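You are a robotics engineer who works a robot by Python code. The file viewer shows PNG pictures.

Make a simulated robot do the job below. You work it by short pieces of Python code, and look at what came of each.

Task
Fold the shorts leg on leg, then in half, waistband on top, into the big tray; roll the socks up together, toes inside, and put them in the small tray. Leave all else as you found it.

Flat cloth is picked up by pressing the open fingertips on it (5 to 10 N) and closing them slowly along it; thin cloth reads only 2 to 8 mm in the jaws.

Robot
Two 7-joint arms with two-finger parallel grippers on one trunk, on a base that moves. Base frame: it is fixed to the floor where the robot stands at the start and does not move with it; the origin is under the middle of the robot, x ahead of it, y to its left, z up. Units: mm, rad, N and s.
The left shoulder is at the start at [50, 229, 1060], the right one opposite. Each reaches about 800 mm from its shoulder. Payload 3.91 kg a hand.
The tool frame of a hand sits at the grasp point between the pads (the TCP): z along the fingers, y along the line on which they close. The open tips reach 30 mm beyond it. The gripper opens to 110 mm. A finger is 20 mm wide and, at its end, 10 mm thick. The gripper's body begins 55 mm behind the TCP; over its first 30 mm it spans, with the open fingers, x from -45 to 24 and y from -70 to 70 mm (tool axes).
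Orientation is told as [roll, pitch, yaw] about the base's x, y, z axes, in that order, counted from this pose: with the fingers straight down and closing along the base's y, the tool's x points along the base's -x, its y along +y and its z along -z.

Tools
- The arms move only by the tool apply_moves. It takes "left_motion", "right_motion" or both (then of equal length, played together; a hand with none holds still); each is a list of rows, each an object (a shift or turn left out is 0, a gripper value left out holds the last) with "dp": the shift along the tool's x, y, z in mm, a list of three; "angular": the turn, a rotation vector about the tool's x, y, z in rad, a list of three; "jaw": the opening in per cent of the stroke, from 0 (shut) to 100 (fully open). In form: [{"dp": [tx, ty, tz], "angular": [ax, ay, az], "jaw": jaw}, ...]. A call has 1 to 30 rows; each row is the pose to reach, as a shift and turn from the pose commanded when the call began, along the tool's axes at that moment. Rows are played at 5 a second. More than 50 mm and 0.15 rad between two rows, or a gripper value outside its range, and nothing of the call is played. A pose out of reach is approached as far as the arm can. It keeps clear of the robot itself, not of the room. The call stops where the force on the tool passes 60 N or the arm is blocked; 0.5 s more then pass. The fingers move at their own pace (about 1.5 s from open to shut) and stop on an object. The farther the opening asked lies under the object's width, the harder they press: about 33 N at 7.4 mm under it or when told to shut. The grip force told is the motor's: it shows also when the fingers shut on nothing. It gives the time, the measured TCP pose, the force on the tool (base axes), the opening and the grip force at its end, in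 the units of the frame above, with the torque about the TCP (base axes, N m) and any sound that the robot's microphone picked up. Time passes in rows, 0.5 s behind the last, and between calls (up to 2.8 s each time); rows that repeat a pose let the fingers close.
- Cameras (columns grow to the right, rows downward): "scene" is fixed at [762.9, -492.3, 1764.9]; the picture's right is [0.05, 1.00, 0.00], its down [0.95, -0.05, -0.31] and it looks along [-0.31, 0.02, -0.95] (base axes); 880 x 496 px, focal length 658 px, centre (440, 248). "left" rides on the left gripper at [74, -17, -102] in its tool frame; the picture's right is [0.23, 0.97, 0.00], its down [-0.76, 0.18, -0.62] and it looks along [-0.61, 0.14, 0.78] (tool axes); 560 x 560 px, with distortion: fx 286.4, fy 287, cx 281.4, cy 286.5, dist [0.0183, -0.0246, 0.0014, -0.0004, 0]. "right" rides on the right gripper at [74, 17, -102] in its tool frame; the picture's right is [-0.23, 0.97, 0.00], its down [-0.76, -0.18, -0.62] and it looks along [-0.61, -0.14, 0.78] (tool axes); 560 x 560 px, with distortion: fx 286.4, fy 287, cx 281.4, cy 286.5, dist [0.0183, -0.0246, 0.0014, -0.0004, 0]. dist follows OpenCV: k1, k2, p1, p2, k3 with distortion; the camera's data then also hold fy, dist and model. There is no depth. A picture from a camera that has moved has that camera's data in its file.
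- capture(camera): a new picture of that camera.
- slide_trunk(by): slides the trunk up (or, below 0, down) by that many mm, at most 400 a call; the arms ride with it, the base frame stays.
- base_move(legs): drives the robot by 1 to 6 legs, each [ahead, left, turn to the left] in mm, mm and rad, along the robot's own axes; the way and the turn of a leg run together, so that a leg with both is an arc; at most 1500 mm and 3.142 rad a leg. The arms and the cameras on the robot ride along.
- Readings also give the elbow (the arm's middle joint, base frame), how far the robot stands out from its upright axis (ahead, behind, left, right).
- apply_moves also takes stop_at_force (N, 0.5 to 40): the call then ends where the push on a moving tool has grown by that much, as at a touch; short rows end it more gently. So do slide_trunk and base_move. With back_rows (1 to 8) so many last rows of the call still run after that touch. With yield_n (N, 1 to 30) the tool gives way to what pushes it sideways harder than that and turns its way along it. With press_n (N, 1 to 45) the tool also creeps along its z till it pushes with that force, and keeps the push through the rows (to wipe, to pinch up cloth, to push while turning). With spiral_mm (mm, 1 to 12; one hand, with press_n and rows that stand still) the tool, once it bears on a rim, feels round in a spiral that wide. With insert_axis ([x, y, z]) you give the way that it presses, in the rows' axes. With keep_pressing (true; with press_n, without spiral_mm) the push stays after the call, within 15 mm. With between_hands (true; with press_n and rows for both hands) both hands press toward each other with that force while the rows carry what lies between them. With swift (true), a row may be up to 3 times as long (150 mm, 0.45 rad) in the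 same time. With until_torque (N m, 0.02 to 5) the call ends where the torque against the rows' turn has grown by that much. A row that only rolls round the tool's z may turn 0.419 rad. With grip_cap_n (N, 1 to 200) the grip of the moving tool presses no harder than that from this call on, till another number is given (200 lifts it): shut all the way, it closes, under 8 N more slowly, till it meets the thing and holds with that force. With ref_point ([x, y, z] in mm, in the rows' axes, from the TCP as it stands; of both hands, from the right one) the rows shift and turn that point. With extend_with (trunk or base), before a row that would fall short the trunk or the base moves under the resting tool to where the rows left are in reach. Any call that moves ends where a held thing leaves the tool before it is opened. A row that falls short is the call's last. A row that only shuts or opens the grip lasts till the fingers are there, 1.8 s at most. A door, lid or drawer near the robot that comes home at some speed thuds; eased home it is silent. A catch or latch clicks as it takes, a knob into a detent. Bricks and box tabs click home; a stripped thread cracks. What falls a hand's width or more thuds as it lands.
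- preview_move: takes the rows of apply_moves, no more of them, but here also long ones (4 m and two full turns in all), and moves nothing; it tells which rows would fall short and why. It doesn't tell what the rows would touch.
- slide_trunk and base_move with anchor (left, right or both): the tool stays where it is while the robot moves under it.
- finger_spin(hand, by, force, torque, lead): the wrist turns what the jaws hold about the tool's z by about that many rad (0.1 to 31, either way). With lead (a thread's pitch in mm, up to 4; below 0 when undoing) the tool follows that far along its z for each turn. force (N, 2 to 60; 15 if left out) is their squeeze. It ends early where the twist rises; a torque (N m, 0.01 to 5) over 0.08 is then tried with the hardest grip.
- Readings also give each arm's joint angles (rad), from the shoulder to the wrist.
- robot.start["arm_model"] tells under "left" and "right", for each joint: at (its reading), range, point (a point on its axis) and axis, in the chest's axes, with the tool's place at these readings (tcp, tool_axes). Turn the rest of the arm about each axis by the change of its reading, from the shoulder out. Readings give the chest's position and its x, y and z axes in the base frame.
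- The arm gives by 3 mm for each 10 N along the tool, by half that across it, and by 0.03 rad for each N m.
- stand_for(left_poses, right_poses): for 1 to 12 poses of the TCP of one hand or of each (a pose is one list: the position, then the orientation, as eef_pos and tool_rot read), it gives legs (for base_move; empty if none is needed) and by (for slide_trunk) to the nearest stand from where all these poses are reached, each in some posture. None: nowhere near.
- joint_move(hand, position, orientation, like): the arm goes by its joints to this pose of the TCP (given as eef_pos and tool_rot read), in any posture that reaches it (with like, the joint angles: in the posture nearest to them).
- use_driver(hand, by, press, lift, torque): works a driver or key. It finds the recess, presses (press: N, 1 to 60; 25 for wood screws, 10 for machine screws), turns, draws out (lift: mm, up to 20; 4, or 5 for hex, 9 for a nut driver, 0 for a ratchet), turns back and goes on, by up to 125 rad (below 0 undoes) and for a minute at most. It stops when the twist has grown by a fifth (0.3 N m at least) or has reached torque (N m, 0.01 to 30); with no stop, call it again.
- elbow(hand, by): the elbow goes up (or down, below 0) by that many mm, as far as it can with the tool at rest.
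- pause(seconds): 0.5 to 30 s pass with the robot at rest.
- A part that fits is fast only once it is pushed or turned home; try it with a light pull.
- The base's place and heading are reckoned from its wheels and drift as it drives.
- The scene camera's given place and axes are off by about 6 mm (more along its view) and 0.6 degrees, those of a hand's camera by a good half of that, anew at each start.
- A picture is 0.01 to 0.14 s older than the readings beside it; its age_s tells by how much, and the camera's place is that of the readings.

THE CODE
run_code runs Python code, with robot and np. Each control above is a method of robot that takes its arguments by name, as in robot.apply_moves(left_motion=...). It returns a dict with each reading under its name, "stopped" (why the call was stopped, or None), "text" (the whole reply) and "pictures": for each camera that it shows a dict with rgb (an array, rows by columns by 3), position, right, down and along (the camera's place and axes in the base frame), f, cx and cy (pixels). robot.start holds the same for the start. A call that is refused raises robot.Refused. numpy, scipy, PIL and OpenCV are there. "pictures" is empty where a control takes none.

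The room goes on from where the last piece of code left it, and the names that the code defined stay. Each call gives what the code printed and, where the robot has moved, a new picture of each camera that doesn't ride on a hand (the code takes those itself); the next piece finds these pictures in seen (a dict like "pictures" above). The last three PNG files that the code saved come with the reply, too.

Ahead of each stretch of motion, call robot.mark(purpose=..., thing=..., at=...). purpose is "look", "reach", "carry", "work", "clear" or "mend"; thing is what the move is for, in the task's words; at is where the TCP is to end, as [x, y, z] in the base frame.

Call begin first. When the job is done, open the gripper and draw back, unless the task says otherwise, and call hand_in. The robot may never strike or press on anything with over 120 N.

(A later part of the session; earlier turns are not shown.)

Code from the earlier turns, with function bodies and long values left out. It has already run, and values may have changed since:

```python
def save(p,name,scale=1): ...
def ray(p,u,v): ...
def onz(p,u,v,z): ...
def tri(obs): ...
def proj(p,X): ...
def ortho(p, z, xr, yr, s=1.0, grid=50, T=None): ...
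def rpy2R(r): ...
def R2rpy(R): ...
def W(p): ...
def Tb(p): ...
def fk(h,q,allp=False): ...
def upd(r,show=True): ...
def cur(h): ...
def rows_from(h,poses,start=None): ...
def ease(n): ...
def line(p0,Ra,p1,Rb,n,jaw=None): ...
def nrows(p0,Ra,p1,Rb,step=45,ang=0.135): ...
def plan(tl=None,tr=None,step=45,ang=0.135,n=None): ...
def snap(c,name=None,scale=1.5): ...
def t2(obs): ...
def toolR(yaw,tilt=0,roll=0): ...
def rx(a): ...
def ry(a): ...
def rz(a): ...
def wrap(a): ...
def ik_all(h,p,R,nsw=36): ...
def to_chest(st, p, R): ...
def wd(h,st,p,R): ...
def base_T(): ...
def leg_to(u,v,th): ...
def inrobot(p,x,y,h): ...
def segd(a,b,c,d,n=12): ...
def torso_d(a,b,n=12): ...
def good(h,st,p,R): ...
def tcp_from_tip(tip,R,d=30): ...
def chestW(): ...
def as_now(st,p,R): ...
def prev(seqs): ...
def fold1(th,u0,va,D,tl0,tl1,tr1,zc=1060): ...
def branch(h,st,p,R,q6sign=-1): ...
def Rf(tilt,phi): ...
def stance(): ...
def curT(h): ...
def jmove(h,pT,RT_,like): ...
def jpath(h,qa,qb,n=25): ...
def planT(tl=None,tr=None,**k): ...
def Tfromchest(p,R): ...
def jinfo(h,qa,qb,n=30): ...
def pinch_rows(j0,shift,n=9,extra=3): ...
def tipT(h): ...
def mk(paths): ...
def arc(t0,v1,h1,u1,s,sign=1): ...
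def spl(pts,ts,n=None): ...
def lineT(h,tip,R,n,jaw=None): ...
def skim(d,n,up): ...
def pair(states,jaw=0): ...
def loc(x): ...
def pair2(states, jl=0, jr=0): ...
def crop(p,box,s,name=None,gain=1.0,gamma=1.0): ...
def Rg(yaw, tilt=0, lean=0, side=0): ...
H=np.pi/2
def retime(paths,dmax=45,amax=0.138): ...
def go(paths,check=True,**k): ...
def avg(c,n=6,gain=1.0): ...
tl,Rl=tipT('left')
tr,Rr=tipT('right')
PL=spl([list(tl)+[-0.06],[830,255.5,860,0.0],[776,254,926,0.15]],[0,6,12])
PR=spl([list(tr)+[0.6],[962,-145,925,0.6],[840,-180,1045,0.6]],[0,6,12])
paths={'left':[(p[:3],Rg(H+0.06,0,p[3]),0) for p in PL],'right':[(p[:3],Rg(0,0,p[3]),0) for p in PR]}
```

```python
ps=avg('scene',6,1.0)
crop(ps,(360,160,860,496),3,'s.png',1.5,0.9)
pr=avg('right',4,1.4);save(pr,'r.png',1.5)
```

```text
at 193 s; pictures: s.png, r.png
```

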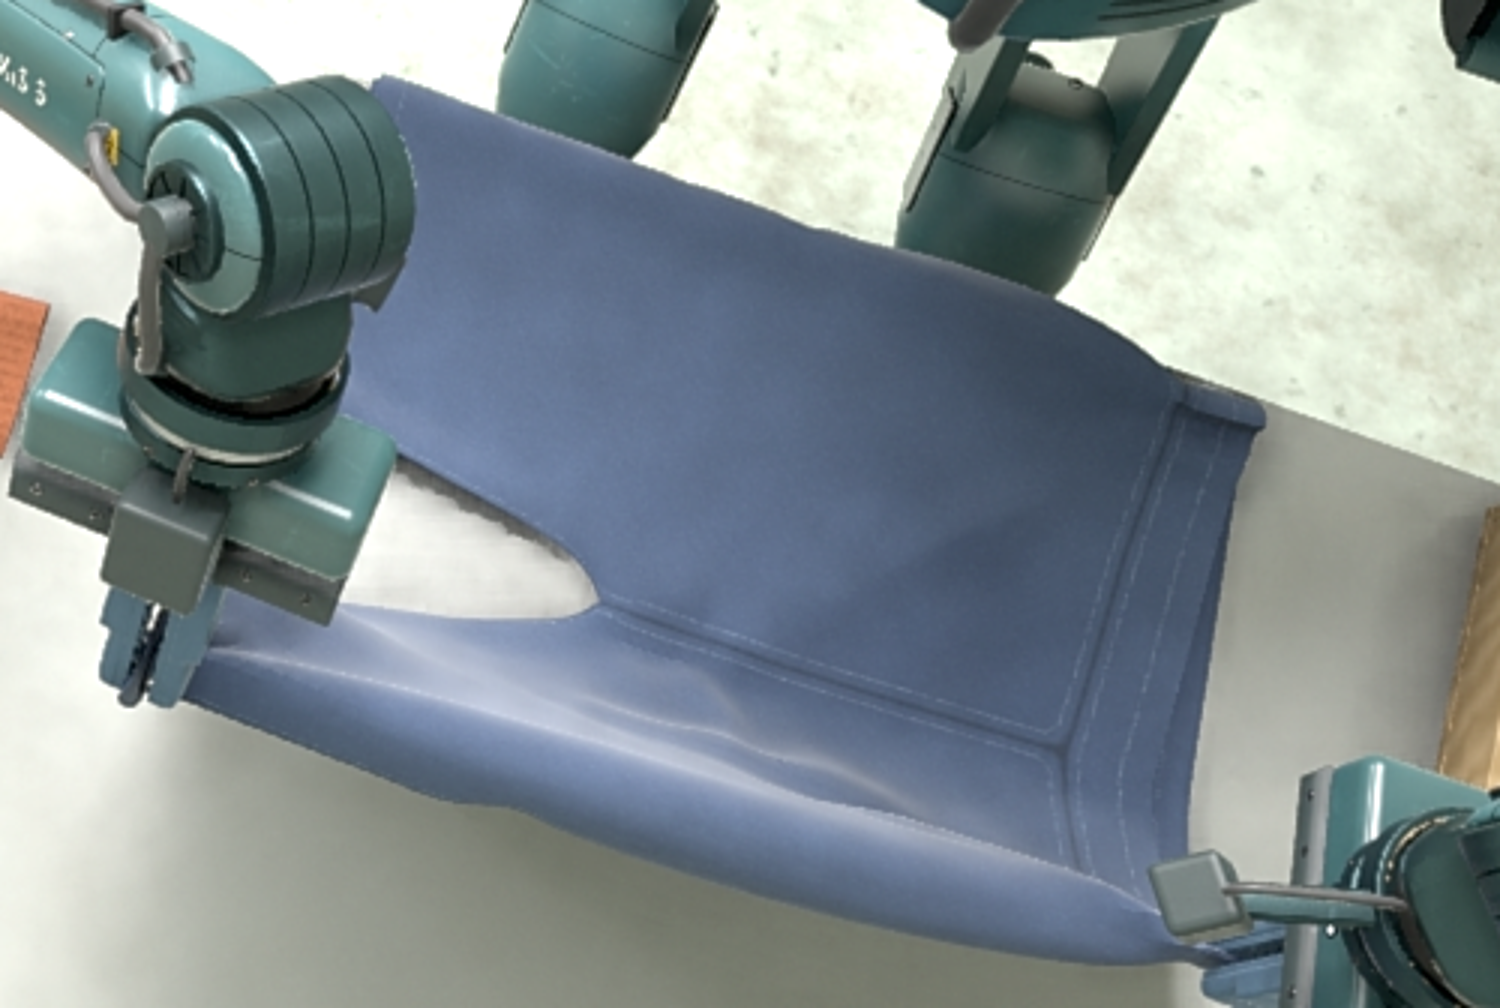

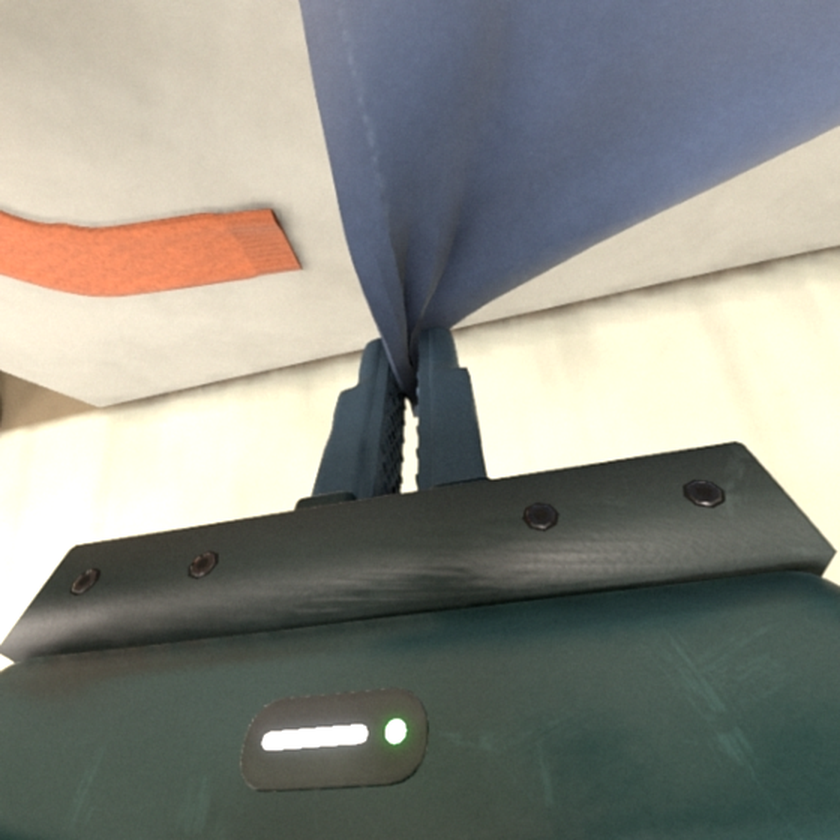

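```python
pl=avg('left',4,1.3)
ortho(pl,806,(560,860),(60,330),3,20,T=W).save('ol.png')
```

```text
at 193 s; pictures: ol.png
```

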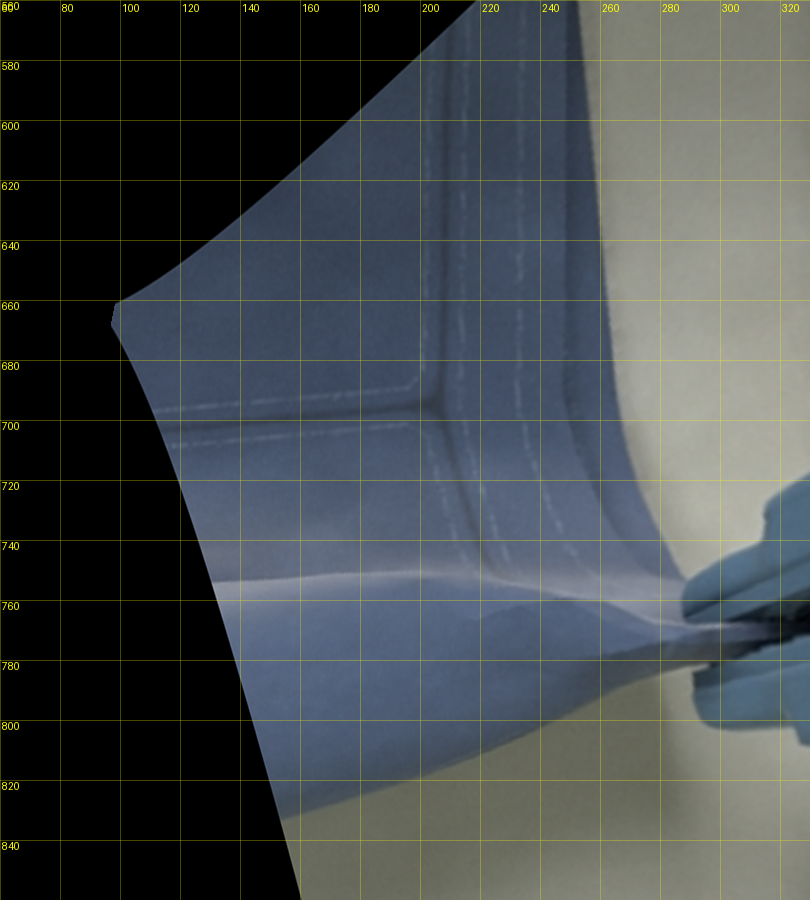

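```python
st=stance();print(st)
for du in (165,180):
    s2=(st[0]-du,st[1],st[2],st[3])
    for h,tip,R in (('left',[543,238,818],Rg(H+0.06,0,0.7)),('left',[543,238,818],Rg(H-0.06,0,0.5)),('right',[433,-192,815],Rg(0,0,0.6)),('right',[433,-192,815],Rg(0,0,0.3)),('right',[433,-192,815],Rg(0,0,0.0)),('right',[540,-185,925],Rg(0,0,0.6)),('right',[540,-185,925],Rg(0,0,0.3))):
        p=tcp_from_tip(np.array(tip,float),R)
        b=branch(h,s2,p,R)
        print(du,h,tip,round(wd(h,s2,p,R)),[(round(x[0]),np.round(x[1],2).tolist()) for x in b[:1]])
```

```text
(np.float64(308.89401481904275), np.float64(29.760672186175306), np.float64(0.005504081746089073), np.float64(1086.8))
165 left [543, 238, 818] 233 [(4, [0.23, 0.82, -0.59, 2.49, 0.29, -1.61, 2.57])]
165 left [543, 238, 818] 257 [(22, [0.4, 0.79, -0.6, 2.4, 0.57, -1.77, 2.45])]
165 right [433, -192, 815] 145 []
165 right [433, -192, 815] 184 []
165 right [433, -192, 815] 244 [(12, [2.1, 1.01, -2.38, 2.45, 1.47, -1.14, 1.36])]
165 right [540, -185, 925] 222 []
165 right [540, -185, 925] 284 [(42, [2.36, 0.95, -2.27, 2.31, 1.59, -1.17, 1.25])]
180 left [543, 238, 818] 246 [(14, [0.27, 0.8, -0.6, 2.44, 0.31, -1.59, 2.56])]
180 left [543, 238, 818] 272 [(32, [0.55, 0.87, -0.74, 2.35, 0.64, -1.69, 2.53])]
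180 right [433, -192, 815] 157 []
180 right [433, -192, 815] 198 []
180 right [433, -192, 815] 258 [(22, [2.08, 0.99, -2.36, 2.4, 1.5, -1.14, 1.32])]
180 right [540, -185, 925] 237 [(7, [2.5, 0.91, -2.51, 2.48, 1.14, -1.01, 1.6])]
180 right [540, -185, 925] 299 [(53, [2.33, 0.93, -2.26, 2.25, 1.6, -1.17, 1.22])]
at 193 s; pictures: none, as the robot has not moved
```

```python
s2=(st[0]-175,st[1],st[2],st[3])
for h,tip,R in (('left',[543,238,818],Rg(H,0,0.6)),('left',[543,238,818],Rg(H,0,0.6,-0.3)),('left',[543,238,818],Rg(H,0,0.8,-0.4)),('right',[433,-192,815],Rg(0,0,0.0,0.4)),('right',[433,-192,815],Rg(0,0,0.15,0.6)),('right',[433,-192,815],Rg(0,0,-0.15,0.3)),('right',[540,-185,925],Rg(0,0,0.25,0.3))):
    p=tcp_from_tip(np.array(tip,float),R)
    b=branch(h,s2,p,R)
    print(h,tip,round(wd(h,s2,p,R)),[(round(x[0]),np.round(x[1],2).tolist()) for x in b[:2]])
```

```text
left [543, 238, 818] 253 [(18, [0.35, 0.79, -0.6, 2.42, 0.45, -1.69, 2.5]), (18, [0.46, 0.89, -0.73, 2.42, 0.5, -1.63, 2.61])]
left [543, 238, 818] 257 [(21, [0.15, 0.95, -0.38, 2.41, 0.7, -1.31, 2.56]), (21, [0.25, 1.06, -0.52, 2.41, 0.72, -1.23, 2.66])]
left [543, 238, 818] 243 [(11, [-0.17, 0.81, -0.18, 2.46, 0.47, -1.1, 2.51]), (11, [-0.13, 0.93, -0.26, 2.46, 0.45, -1.04, 2.64])]
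right [433, -192, 815] 269 [(30, [1.64, 1.44, -1.93, 2.36, 1.63, -1.05, 0.85]), (30, [0.75, 1.43, -0.99, 2.36, 1.59, -1.17, 0.85])]
right [433, -192, 815] 261 [(25, [-0.67, 1.39, 0.34, 2.39, 1.61, -0.95, 0.66]), (25, [-0.52, 1.27, 0.25, 2.39, 1.57, -1.07, 0.66])]
right [433, -192, 815] 294 [(48, [1.97, 1.24, -2.27, 2.27, 1.79, -1.09, 0.86]), (48, [1.63, 1.29, -1.88, 2.27, 1.73, -1.21, 0.89])]
right [540, -185, 925] 307 [(59, [2.11, 1.22, -2.02, 2.22, 1.71, -1.12, 1.01]), (59, [1.77, 1.25, -1.64, 2.22, 1.65, -1.24, 1.03])]
at 193 s; pictures: none, as the robot has not moved
```

```python
robot.mark(purpose='work',thing='shorts',at=W([597,252,953]).tolist())
r=upd(robot.base_move(legs=[[-175,0,0]]))
for h in ('left','right'): print(h,tipT(h)[0].round(1))
ps=avg('scene',4,1.0)
crop(ps,(360,100,860,496),3,'s.png',1.5,0.9)
pl=snap('left','l.png',1.5);pr=snap('right','r.png',1.5)
```

```text
t 194.6 stopped None
  left T [597.1 252.7 953.4] rpyT [-0.148  0.014  1.632] F [ 0.7 -6.6  1.2] w 4.4 g 33.1 q [1.45, 0.876, -1.243, 1.89, 1.447, -1.731, 2.602] elbT [ 394.  486. 1068.]
  right T [ 648.  -177.1 1066.2] rpyT [-0.    -0.595  0.004] F [-1.2  6.  -1.6] w 7.7 g 5.4 q [1.421, 0.77, -0.915, 1.925, 1.112, -1.812, 0.925] elbT [ 421. -402. 1064.]
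  chestT [ 134.5   29.8 1087.2] base [137.2, -28.8, -0.419] out [540.0, 300.0, 520.0, 510.0]
left [601.6 252.6 923.7]
right [ 664.9 -177.1 1041.4]
at 198 s; pictures: scene, s.png, l.png, r.png
```

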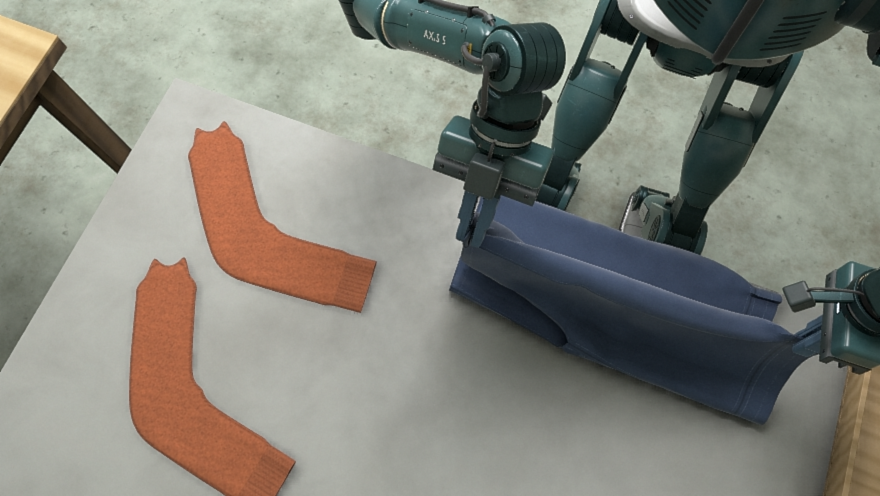

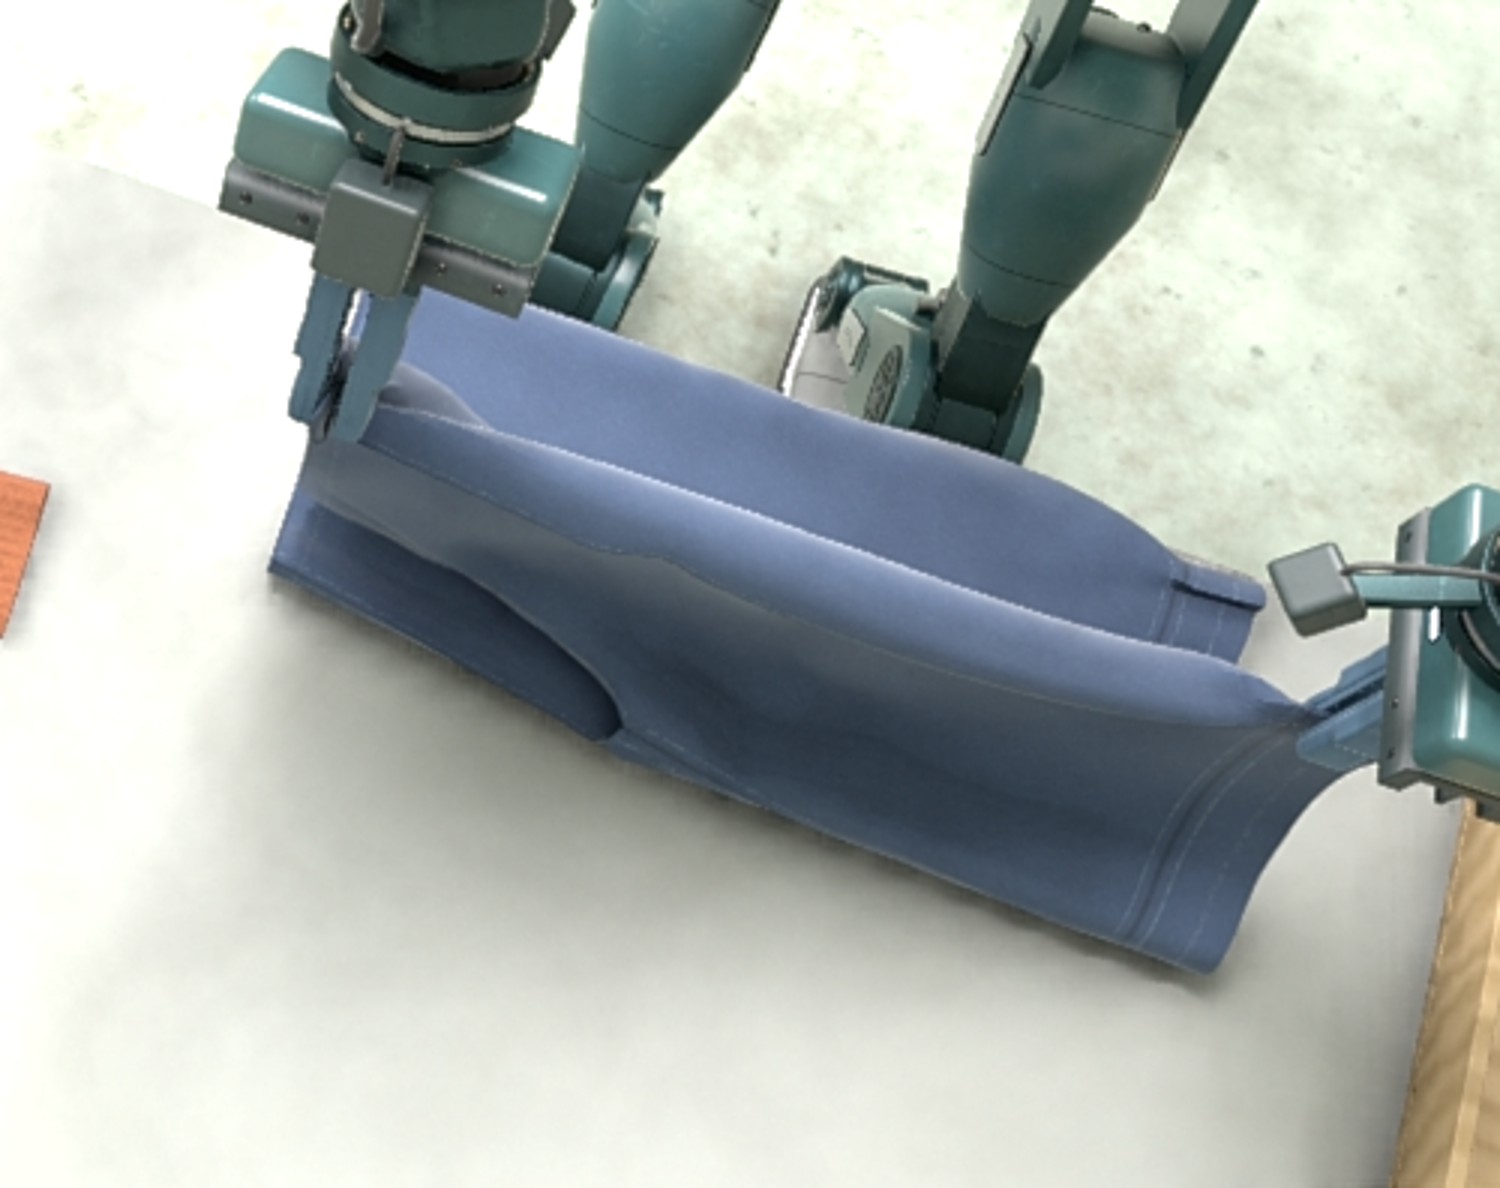

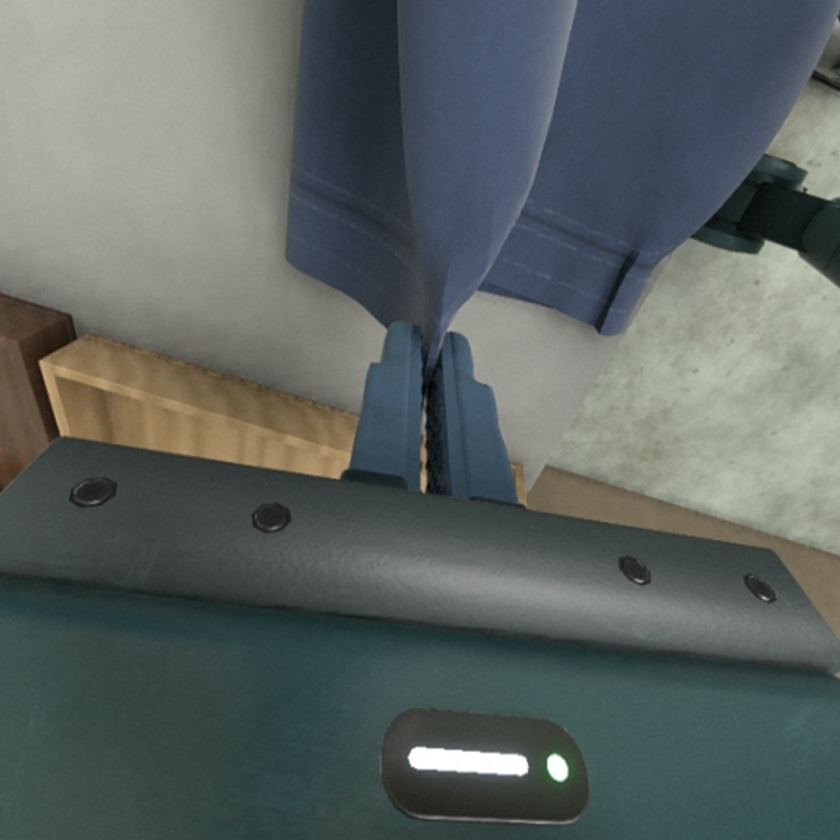

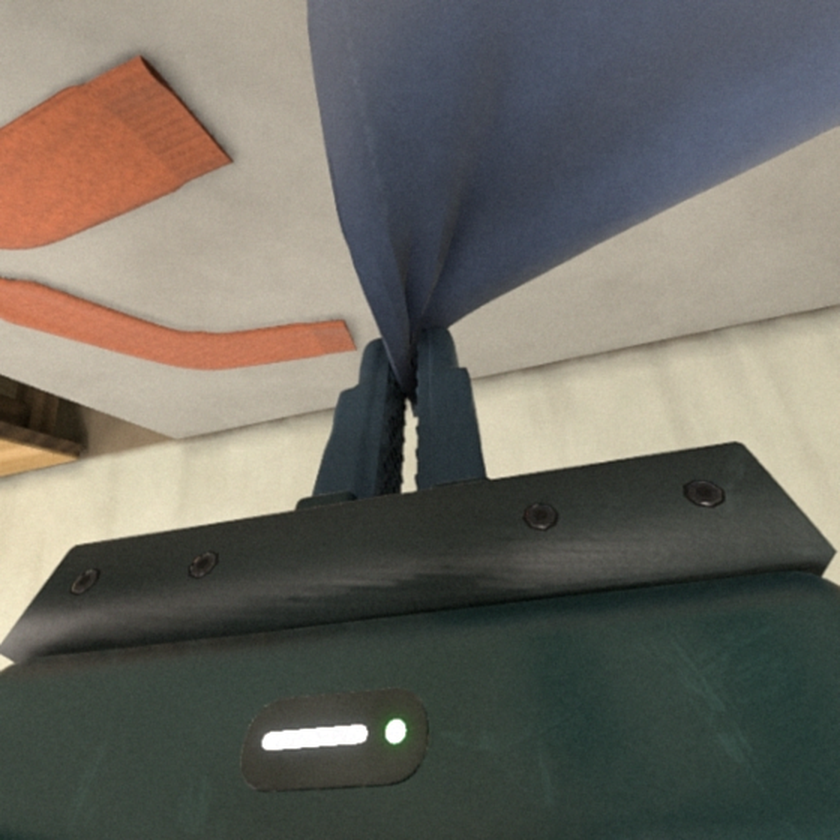

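```python
ps=avg('scene',8,1.0)
crop(ps,(430,180,600,370),7,'s.png',2.2,0.9)
for px in [(463,267),(464,263),(515,290),(566,342),(451,291)]:
    print(px,[Tb(onz(ps,px[0],px[1],z)).round().tolist() for z in (805,820,840,870,900)])
```

```text
(463, 267) [[619.0, -205.0, 805.0], [624.0, -204.0, 820.0], [630.0, -202.0, 840.0], [638.0, -200.0, 870.0], [647.0, -198.0, 900.0]]
(464, 263) [[613.0, -206.0, 805.0], [617.0, -205.0, 820.0], [623.0, -203.0, 840.0], [632.0, -201.0, 870.0], [641.0, -198.0, 900.0]]
(515, 290) [[625.0, -119.0, 805.0], [629.0, -119.0, 820.0], [635.0, -120.0, 840.0], [643.0, -120.0, 870.0], [652.0, -121.0, 900.0]]
(566, 342) [[672.0, -23.0, 805.0], [675.0, -25.0, 820.0], [680.0, -27.0, 840.0], [687.0, -31.0, 870.0], [694.0, -34.0, 900.0]]
(451, 291) [[661.0, -208.0, 805.0], [665.0, -207.0, 820.0], [670.0, -206.0, 840.0], [677.0, -203.0, 870.0], [685.0, -201.0, 900.0]]
at 198 s; pictures: s.png
```

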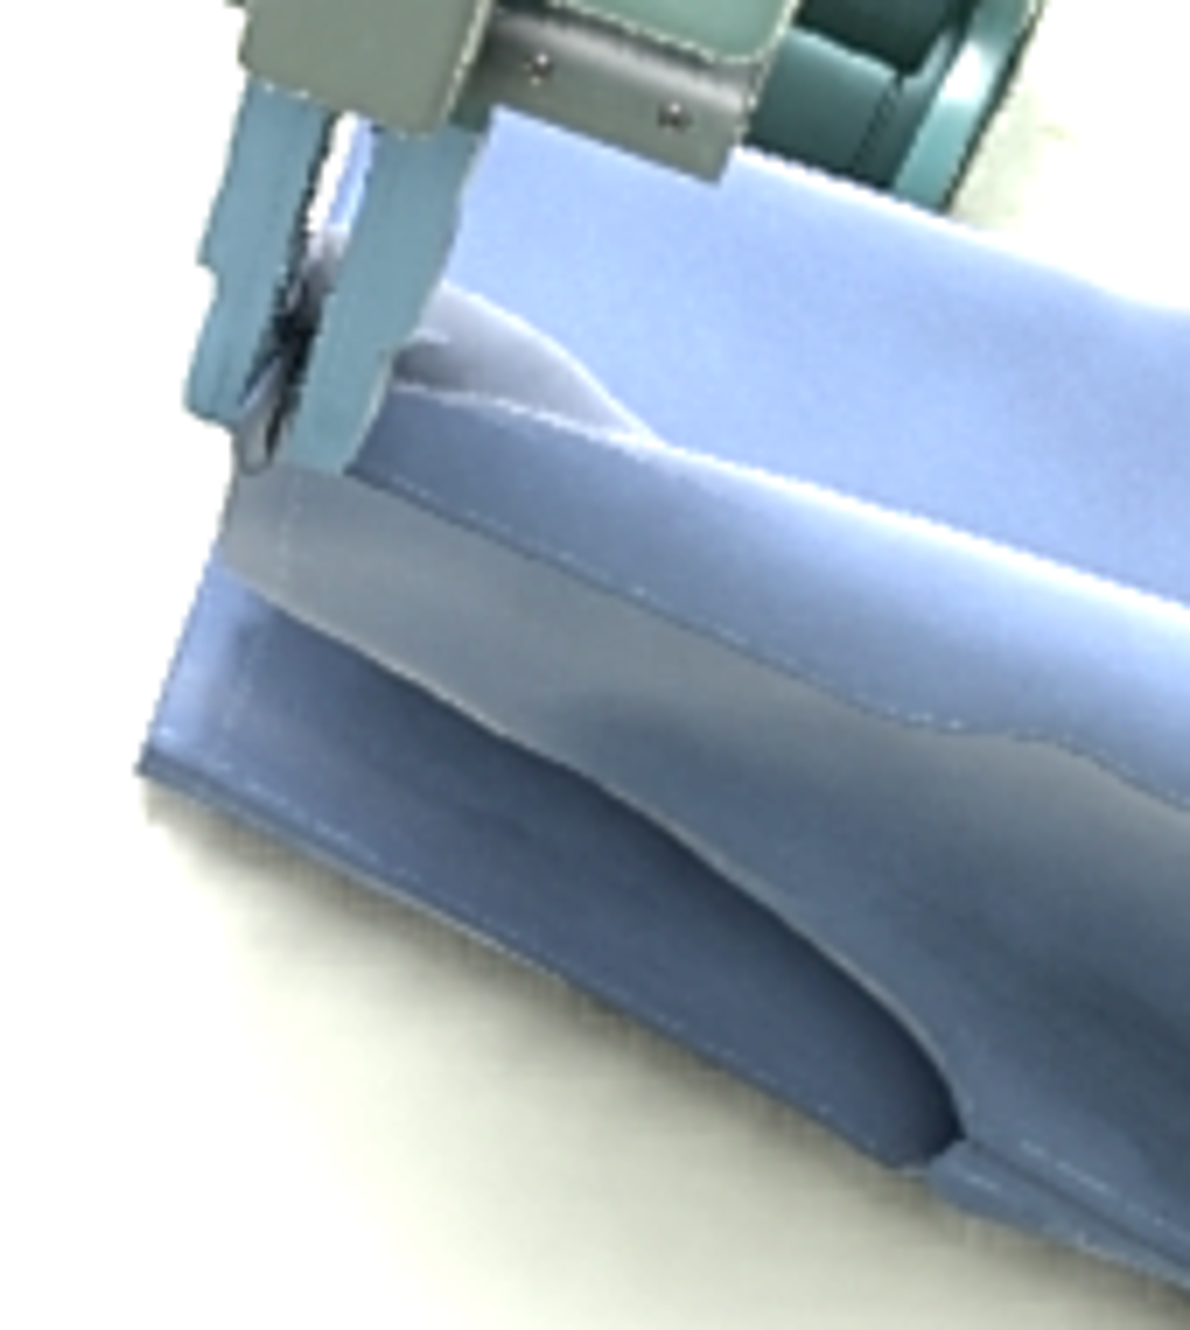

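```python
robot.mark(purpose='work',thing='shorts',at=W([526,238,843]).tolist())
tl,Rl=tipT('left'); tr,Rr=tipT('right')
PL=spl([list(tl)+[0.15,0.06],[566,246,884,0.36,0.02],[544,238,820,0.6,-0.04]],[0,7,14])
PR=spl([list(tr)+[0.6,0],[548,-187,935,0.27,0.1],[432,-192,816,-0.03,0.22]],[0,7,14])
for a,b in zip(PL,PR):
    b[1]=a[1]-np.sqrt(444**2-(a[0]-b[0])**2-(a[2]-b[2])**2)
print(np.round(PR[:,:3]).tolist())
paths={'left':[(p[:3],Rg(H+p[4],0,p[3]),0) for p in PL],'right':[(p[:3],Rg(0,0,p[3],p[4]),0) for p in PR]}
r=go(paths)
for h in ('left','right'): print(h,tipT(h)[0].round(1))
ps=avg('scene',4,1.0)
crop(ps,(360,100,860,496),3,'s.png',1.5,0.9)
pl=snap('left','l.png',1.5);pr=snap('right','r.png',1.5)
```

```text
[[654.0, -174.0, 1032.0], [640.0, -178.0, 1020.0], [623.0, -182.0, 1004.0], [604.0, -186.0, 987.0], [585.0, -190.0, 970.0], [566.0, -193.0, 952.0], [548.0, -195.0, 935.0], [530.0, -196.0, 917.0], [509.0, -197.0, 896.0], [488.0, -197.0, 874.0], [468.0, -196.0, 854.0], [451.0, -194.0, 836.0], [438.0, -193.0, 823.0], [432.0, -192.0, 816.0]]
t 200.9 stopped None
  left T [525.4 236.6 846.2] rpyT [-0.595 -0.015  1.534] F [-1.8 -4.   1.3] w 4.4 g 33.2 q [1.098, 1.08, -1.431, 2.424, 0.634, -1.412, 2.908] elbT [ 328.  524. 1016.]
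  right T [ 432.4 -197.4  846.2] rpyT [0.223 0.026 0.009] F [1.3 4.3 0.1] w 7.3 g 4.7 q [0.833, 1.279, -1.009, 2.389, 1.461, -1.428, 1.04] elbT [ 272. -490. 1025.]
  chestT [ 134.3   29.6 1087.6] base [134.2, -27.6, -0.423] out [420.0, 300.0, 550.0, 590.0]
left [542.2 236.3 821.4]
right [ 431.6 -190.8  817. ]
at 204 s; pictures: scene, s.png, l.png, r.png
```

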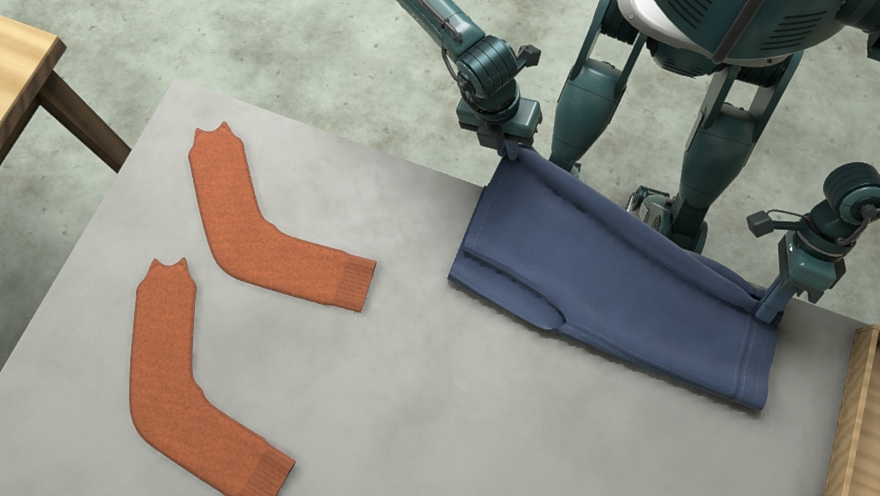

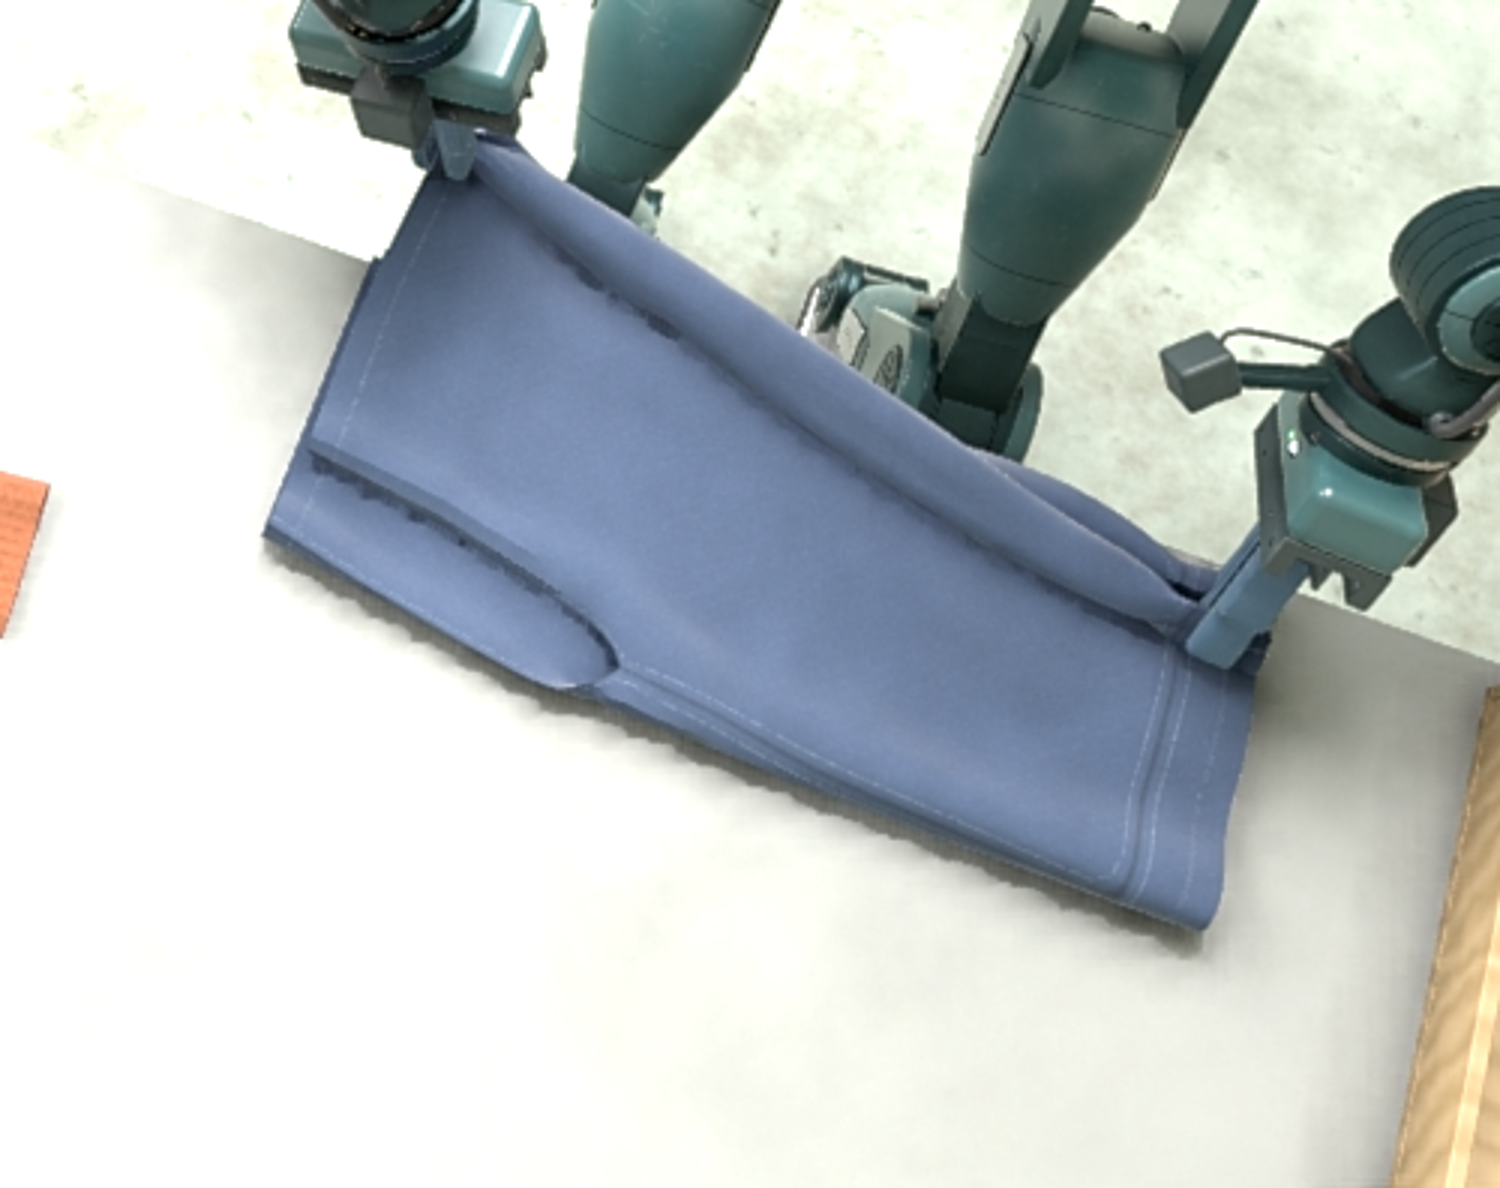

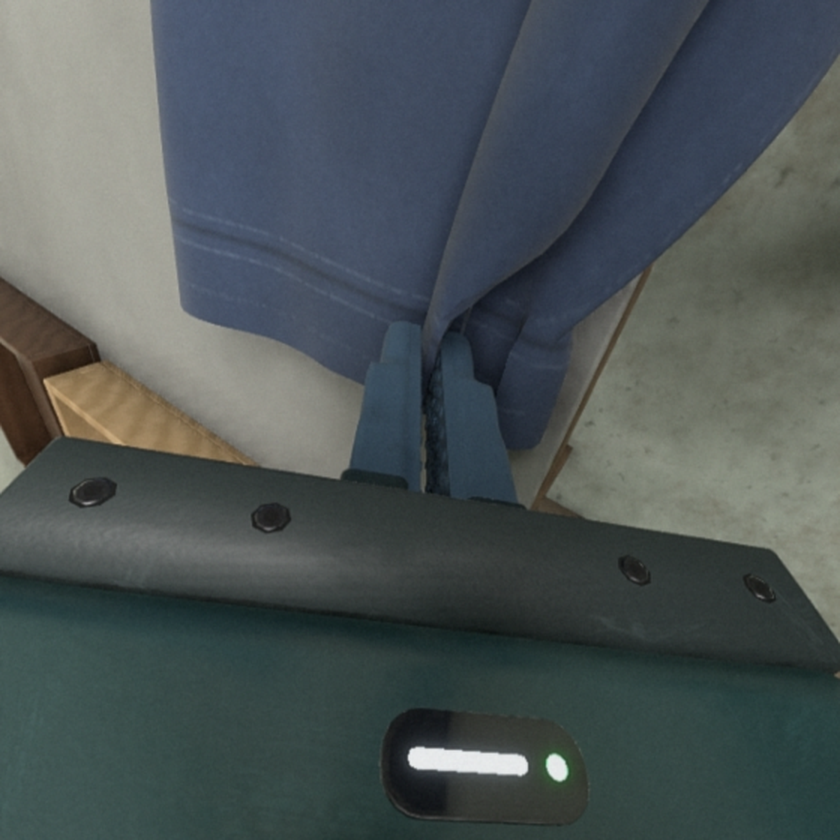

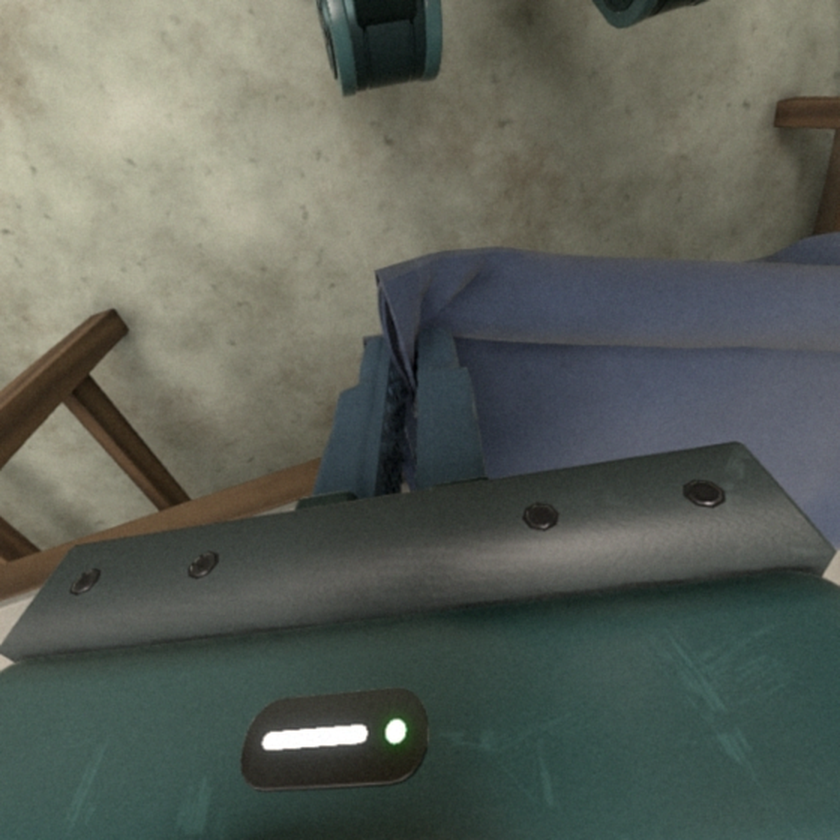

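```python
ps=avg('scene',8,1.5)
ortho(ps,810,(380,760),(-260,300),2.6,20,T=W).save('os.png')
```

```text
at 204 s; pictures: os.png
```

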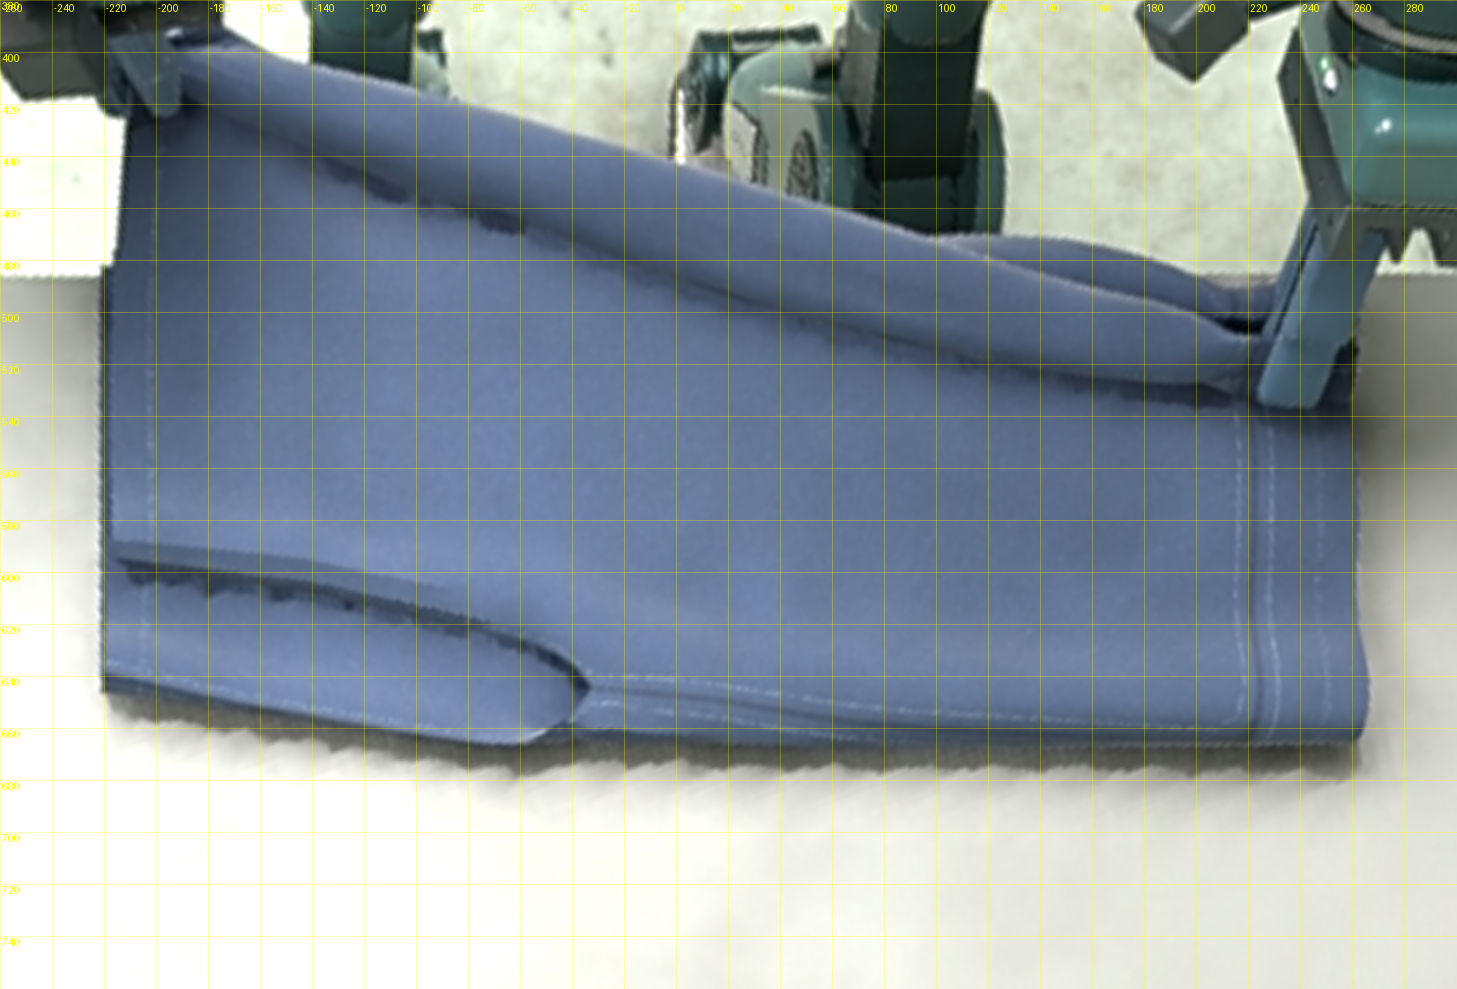

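```python
robot.mark(purpose='mend',thing='shorts',at=W([640,251,968]).tolist())
tl,Rl=tipT('left'); tr,Rr=tipT('right')
PL=spl([list(tl)+[0.6,-0.04],[563,244,875,0.4,0.0],[598,250,917,0.25,0.03],[650,252,940,0.15,0.05]],[0,6,11,16])
PR=spl([list(tr)+[-0.03,0.22],[520,-187,935,0.15,0.12],[600,-180,1040,0.4,0.03],[708,-172,1066,0.6,0.0]],[0,6,11,16])
for a,b in zip(PL,PR):
    b[1]=a[1]-np.sqrt(443**2-(a[0]-b[0])**2-(a[2]-b[2])**2)
print(np.round(PR[:,:3]).tolist())
paths={'left':[(p[:3],Rg(H+p[4],0,p[3]),0) for p in PL],'right':[(p[:3],Rg(0,0,p[3],p[4]),0) for p in PR]}
r=go(paths)
for h in ('left','right'): print(h,tipT(h)[0].round(1))
ps=avg('scene',4,1.0)
crop(ps,(360,100,860,496),3,'s.png',1.5,0.9)
pl=snap('left','l.png',1.5);pr=snap('right','r.png',1.5)
```

```text
[[441.0, -194.0, 829.0], [454.0, -195.0, 847.0], [470.0, -195.0, 868.0], [487.0, -195.0, 891.0], [504.0, -194.0, 913.0], [520.0, -193.0, 935.0], [535.0, -190.0, 958.0], [550.0, -186.0, 983.0], [566.0, -182.0, 1007.0], [582.0, -178.0, 1027.0], [600.0, -176.0, 1040.0], [622.0, -174.0, 1048.0], [649.0, -173.0, 1055.0], [676.0, -171.0, 1061.0], [697.0, -169.0, 1065.0], [708.0, -169.0, 1066.0]]
t 207.8 stopped None
  left T [645.6 252.2 969.7] rpyT [-0.161  0.005  1.622] F [ 0.4 -3.5  0.1] w 4.2 g 33.2 q [1.491, 0.77, -1.241, 1.676, 1.412, -1.747, 2.48] elbT [ 417.  463. 1076.]
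  right T [ 691.5 -169.  1088.8] rpyT [-0.    -0.595  0.002] F [-0.9  3.3 -1. ] w 7.0 g 3.3 q [1.669, 0.735, -1.19, 1.71, 1.215, -1.651, 0.894] elbT [ 428. -391. 1119.]
  chestT [ 134.5   29.7 1087.8] base [134.3, -27.6, -0.423] out [580.0, 300.0, 500.0, 490.0]
left [650.4 252.3 940.1]
right [ 708.3 -169.  1064. ]
at 209 s; pictures: scene, s.png, l.png, r.png
```

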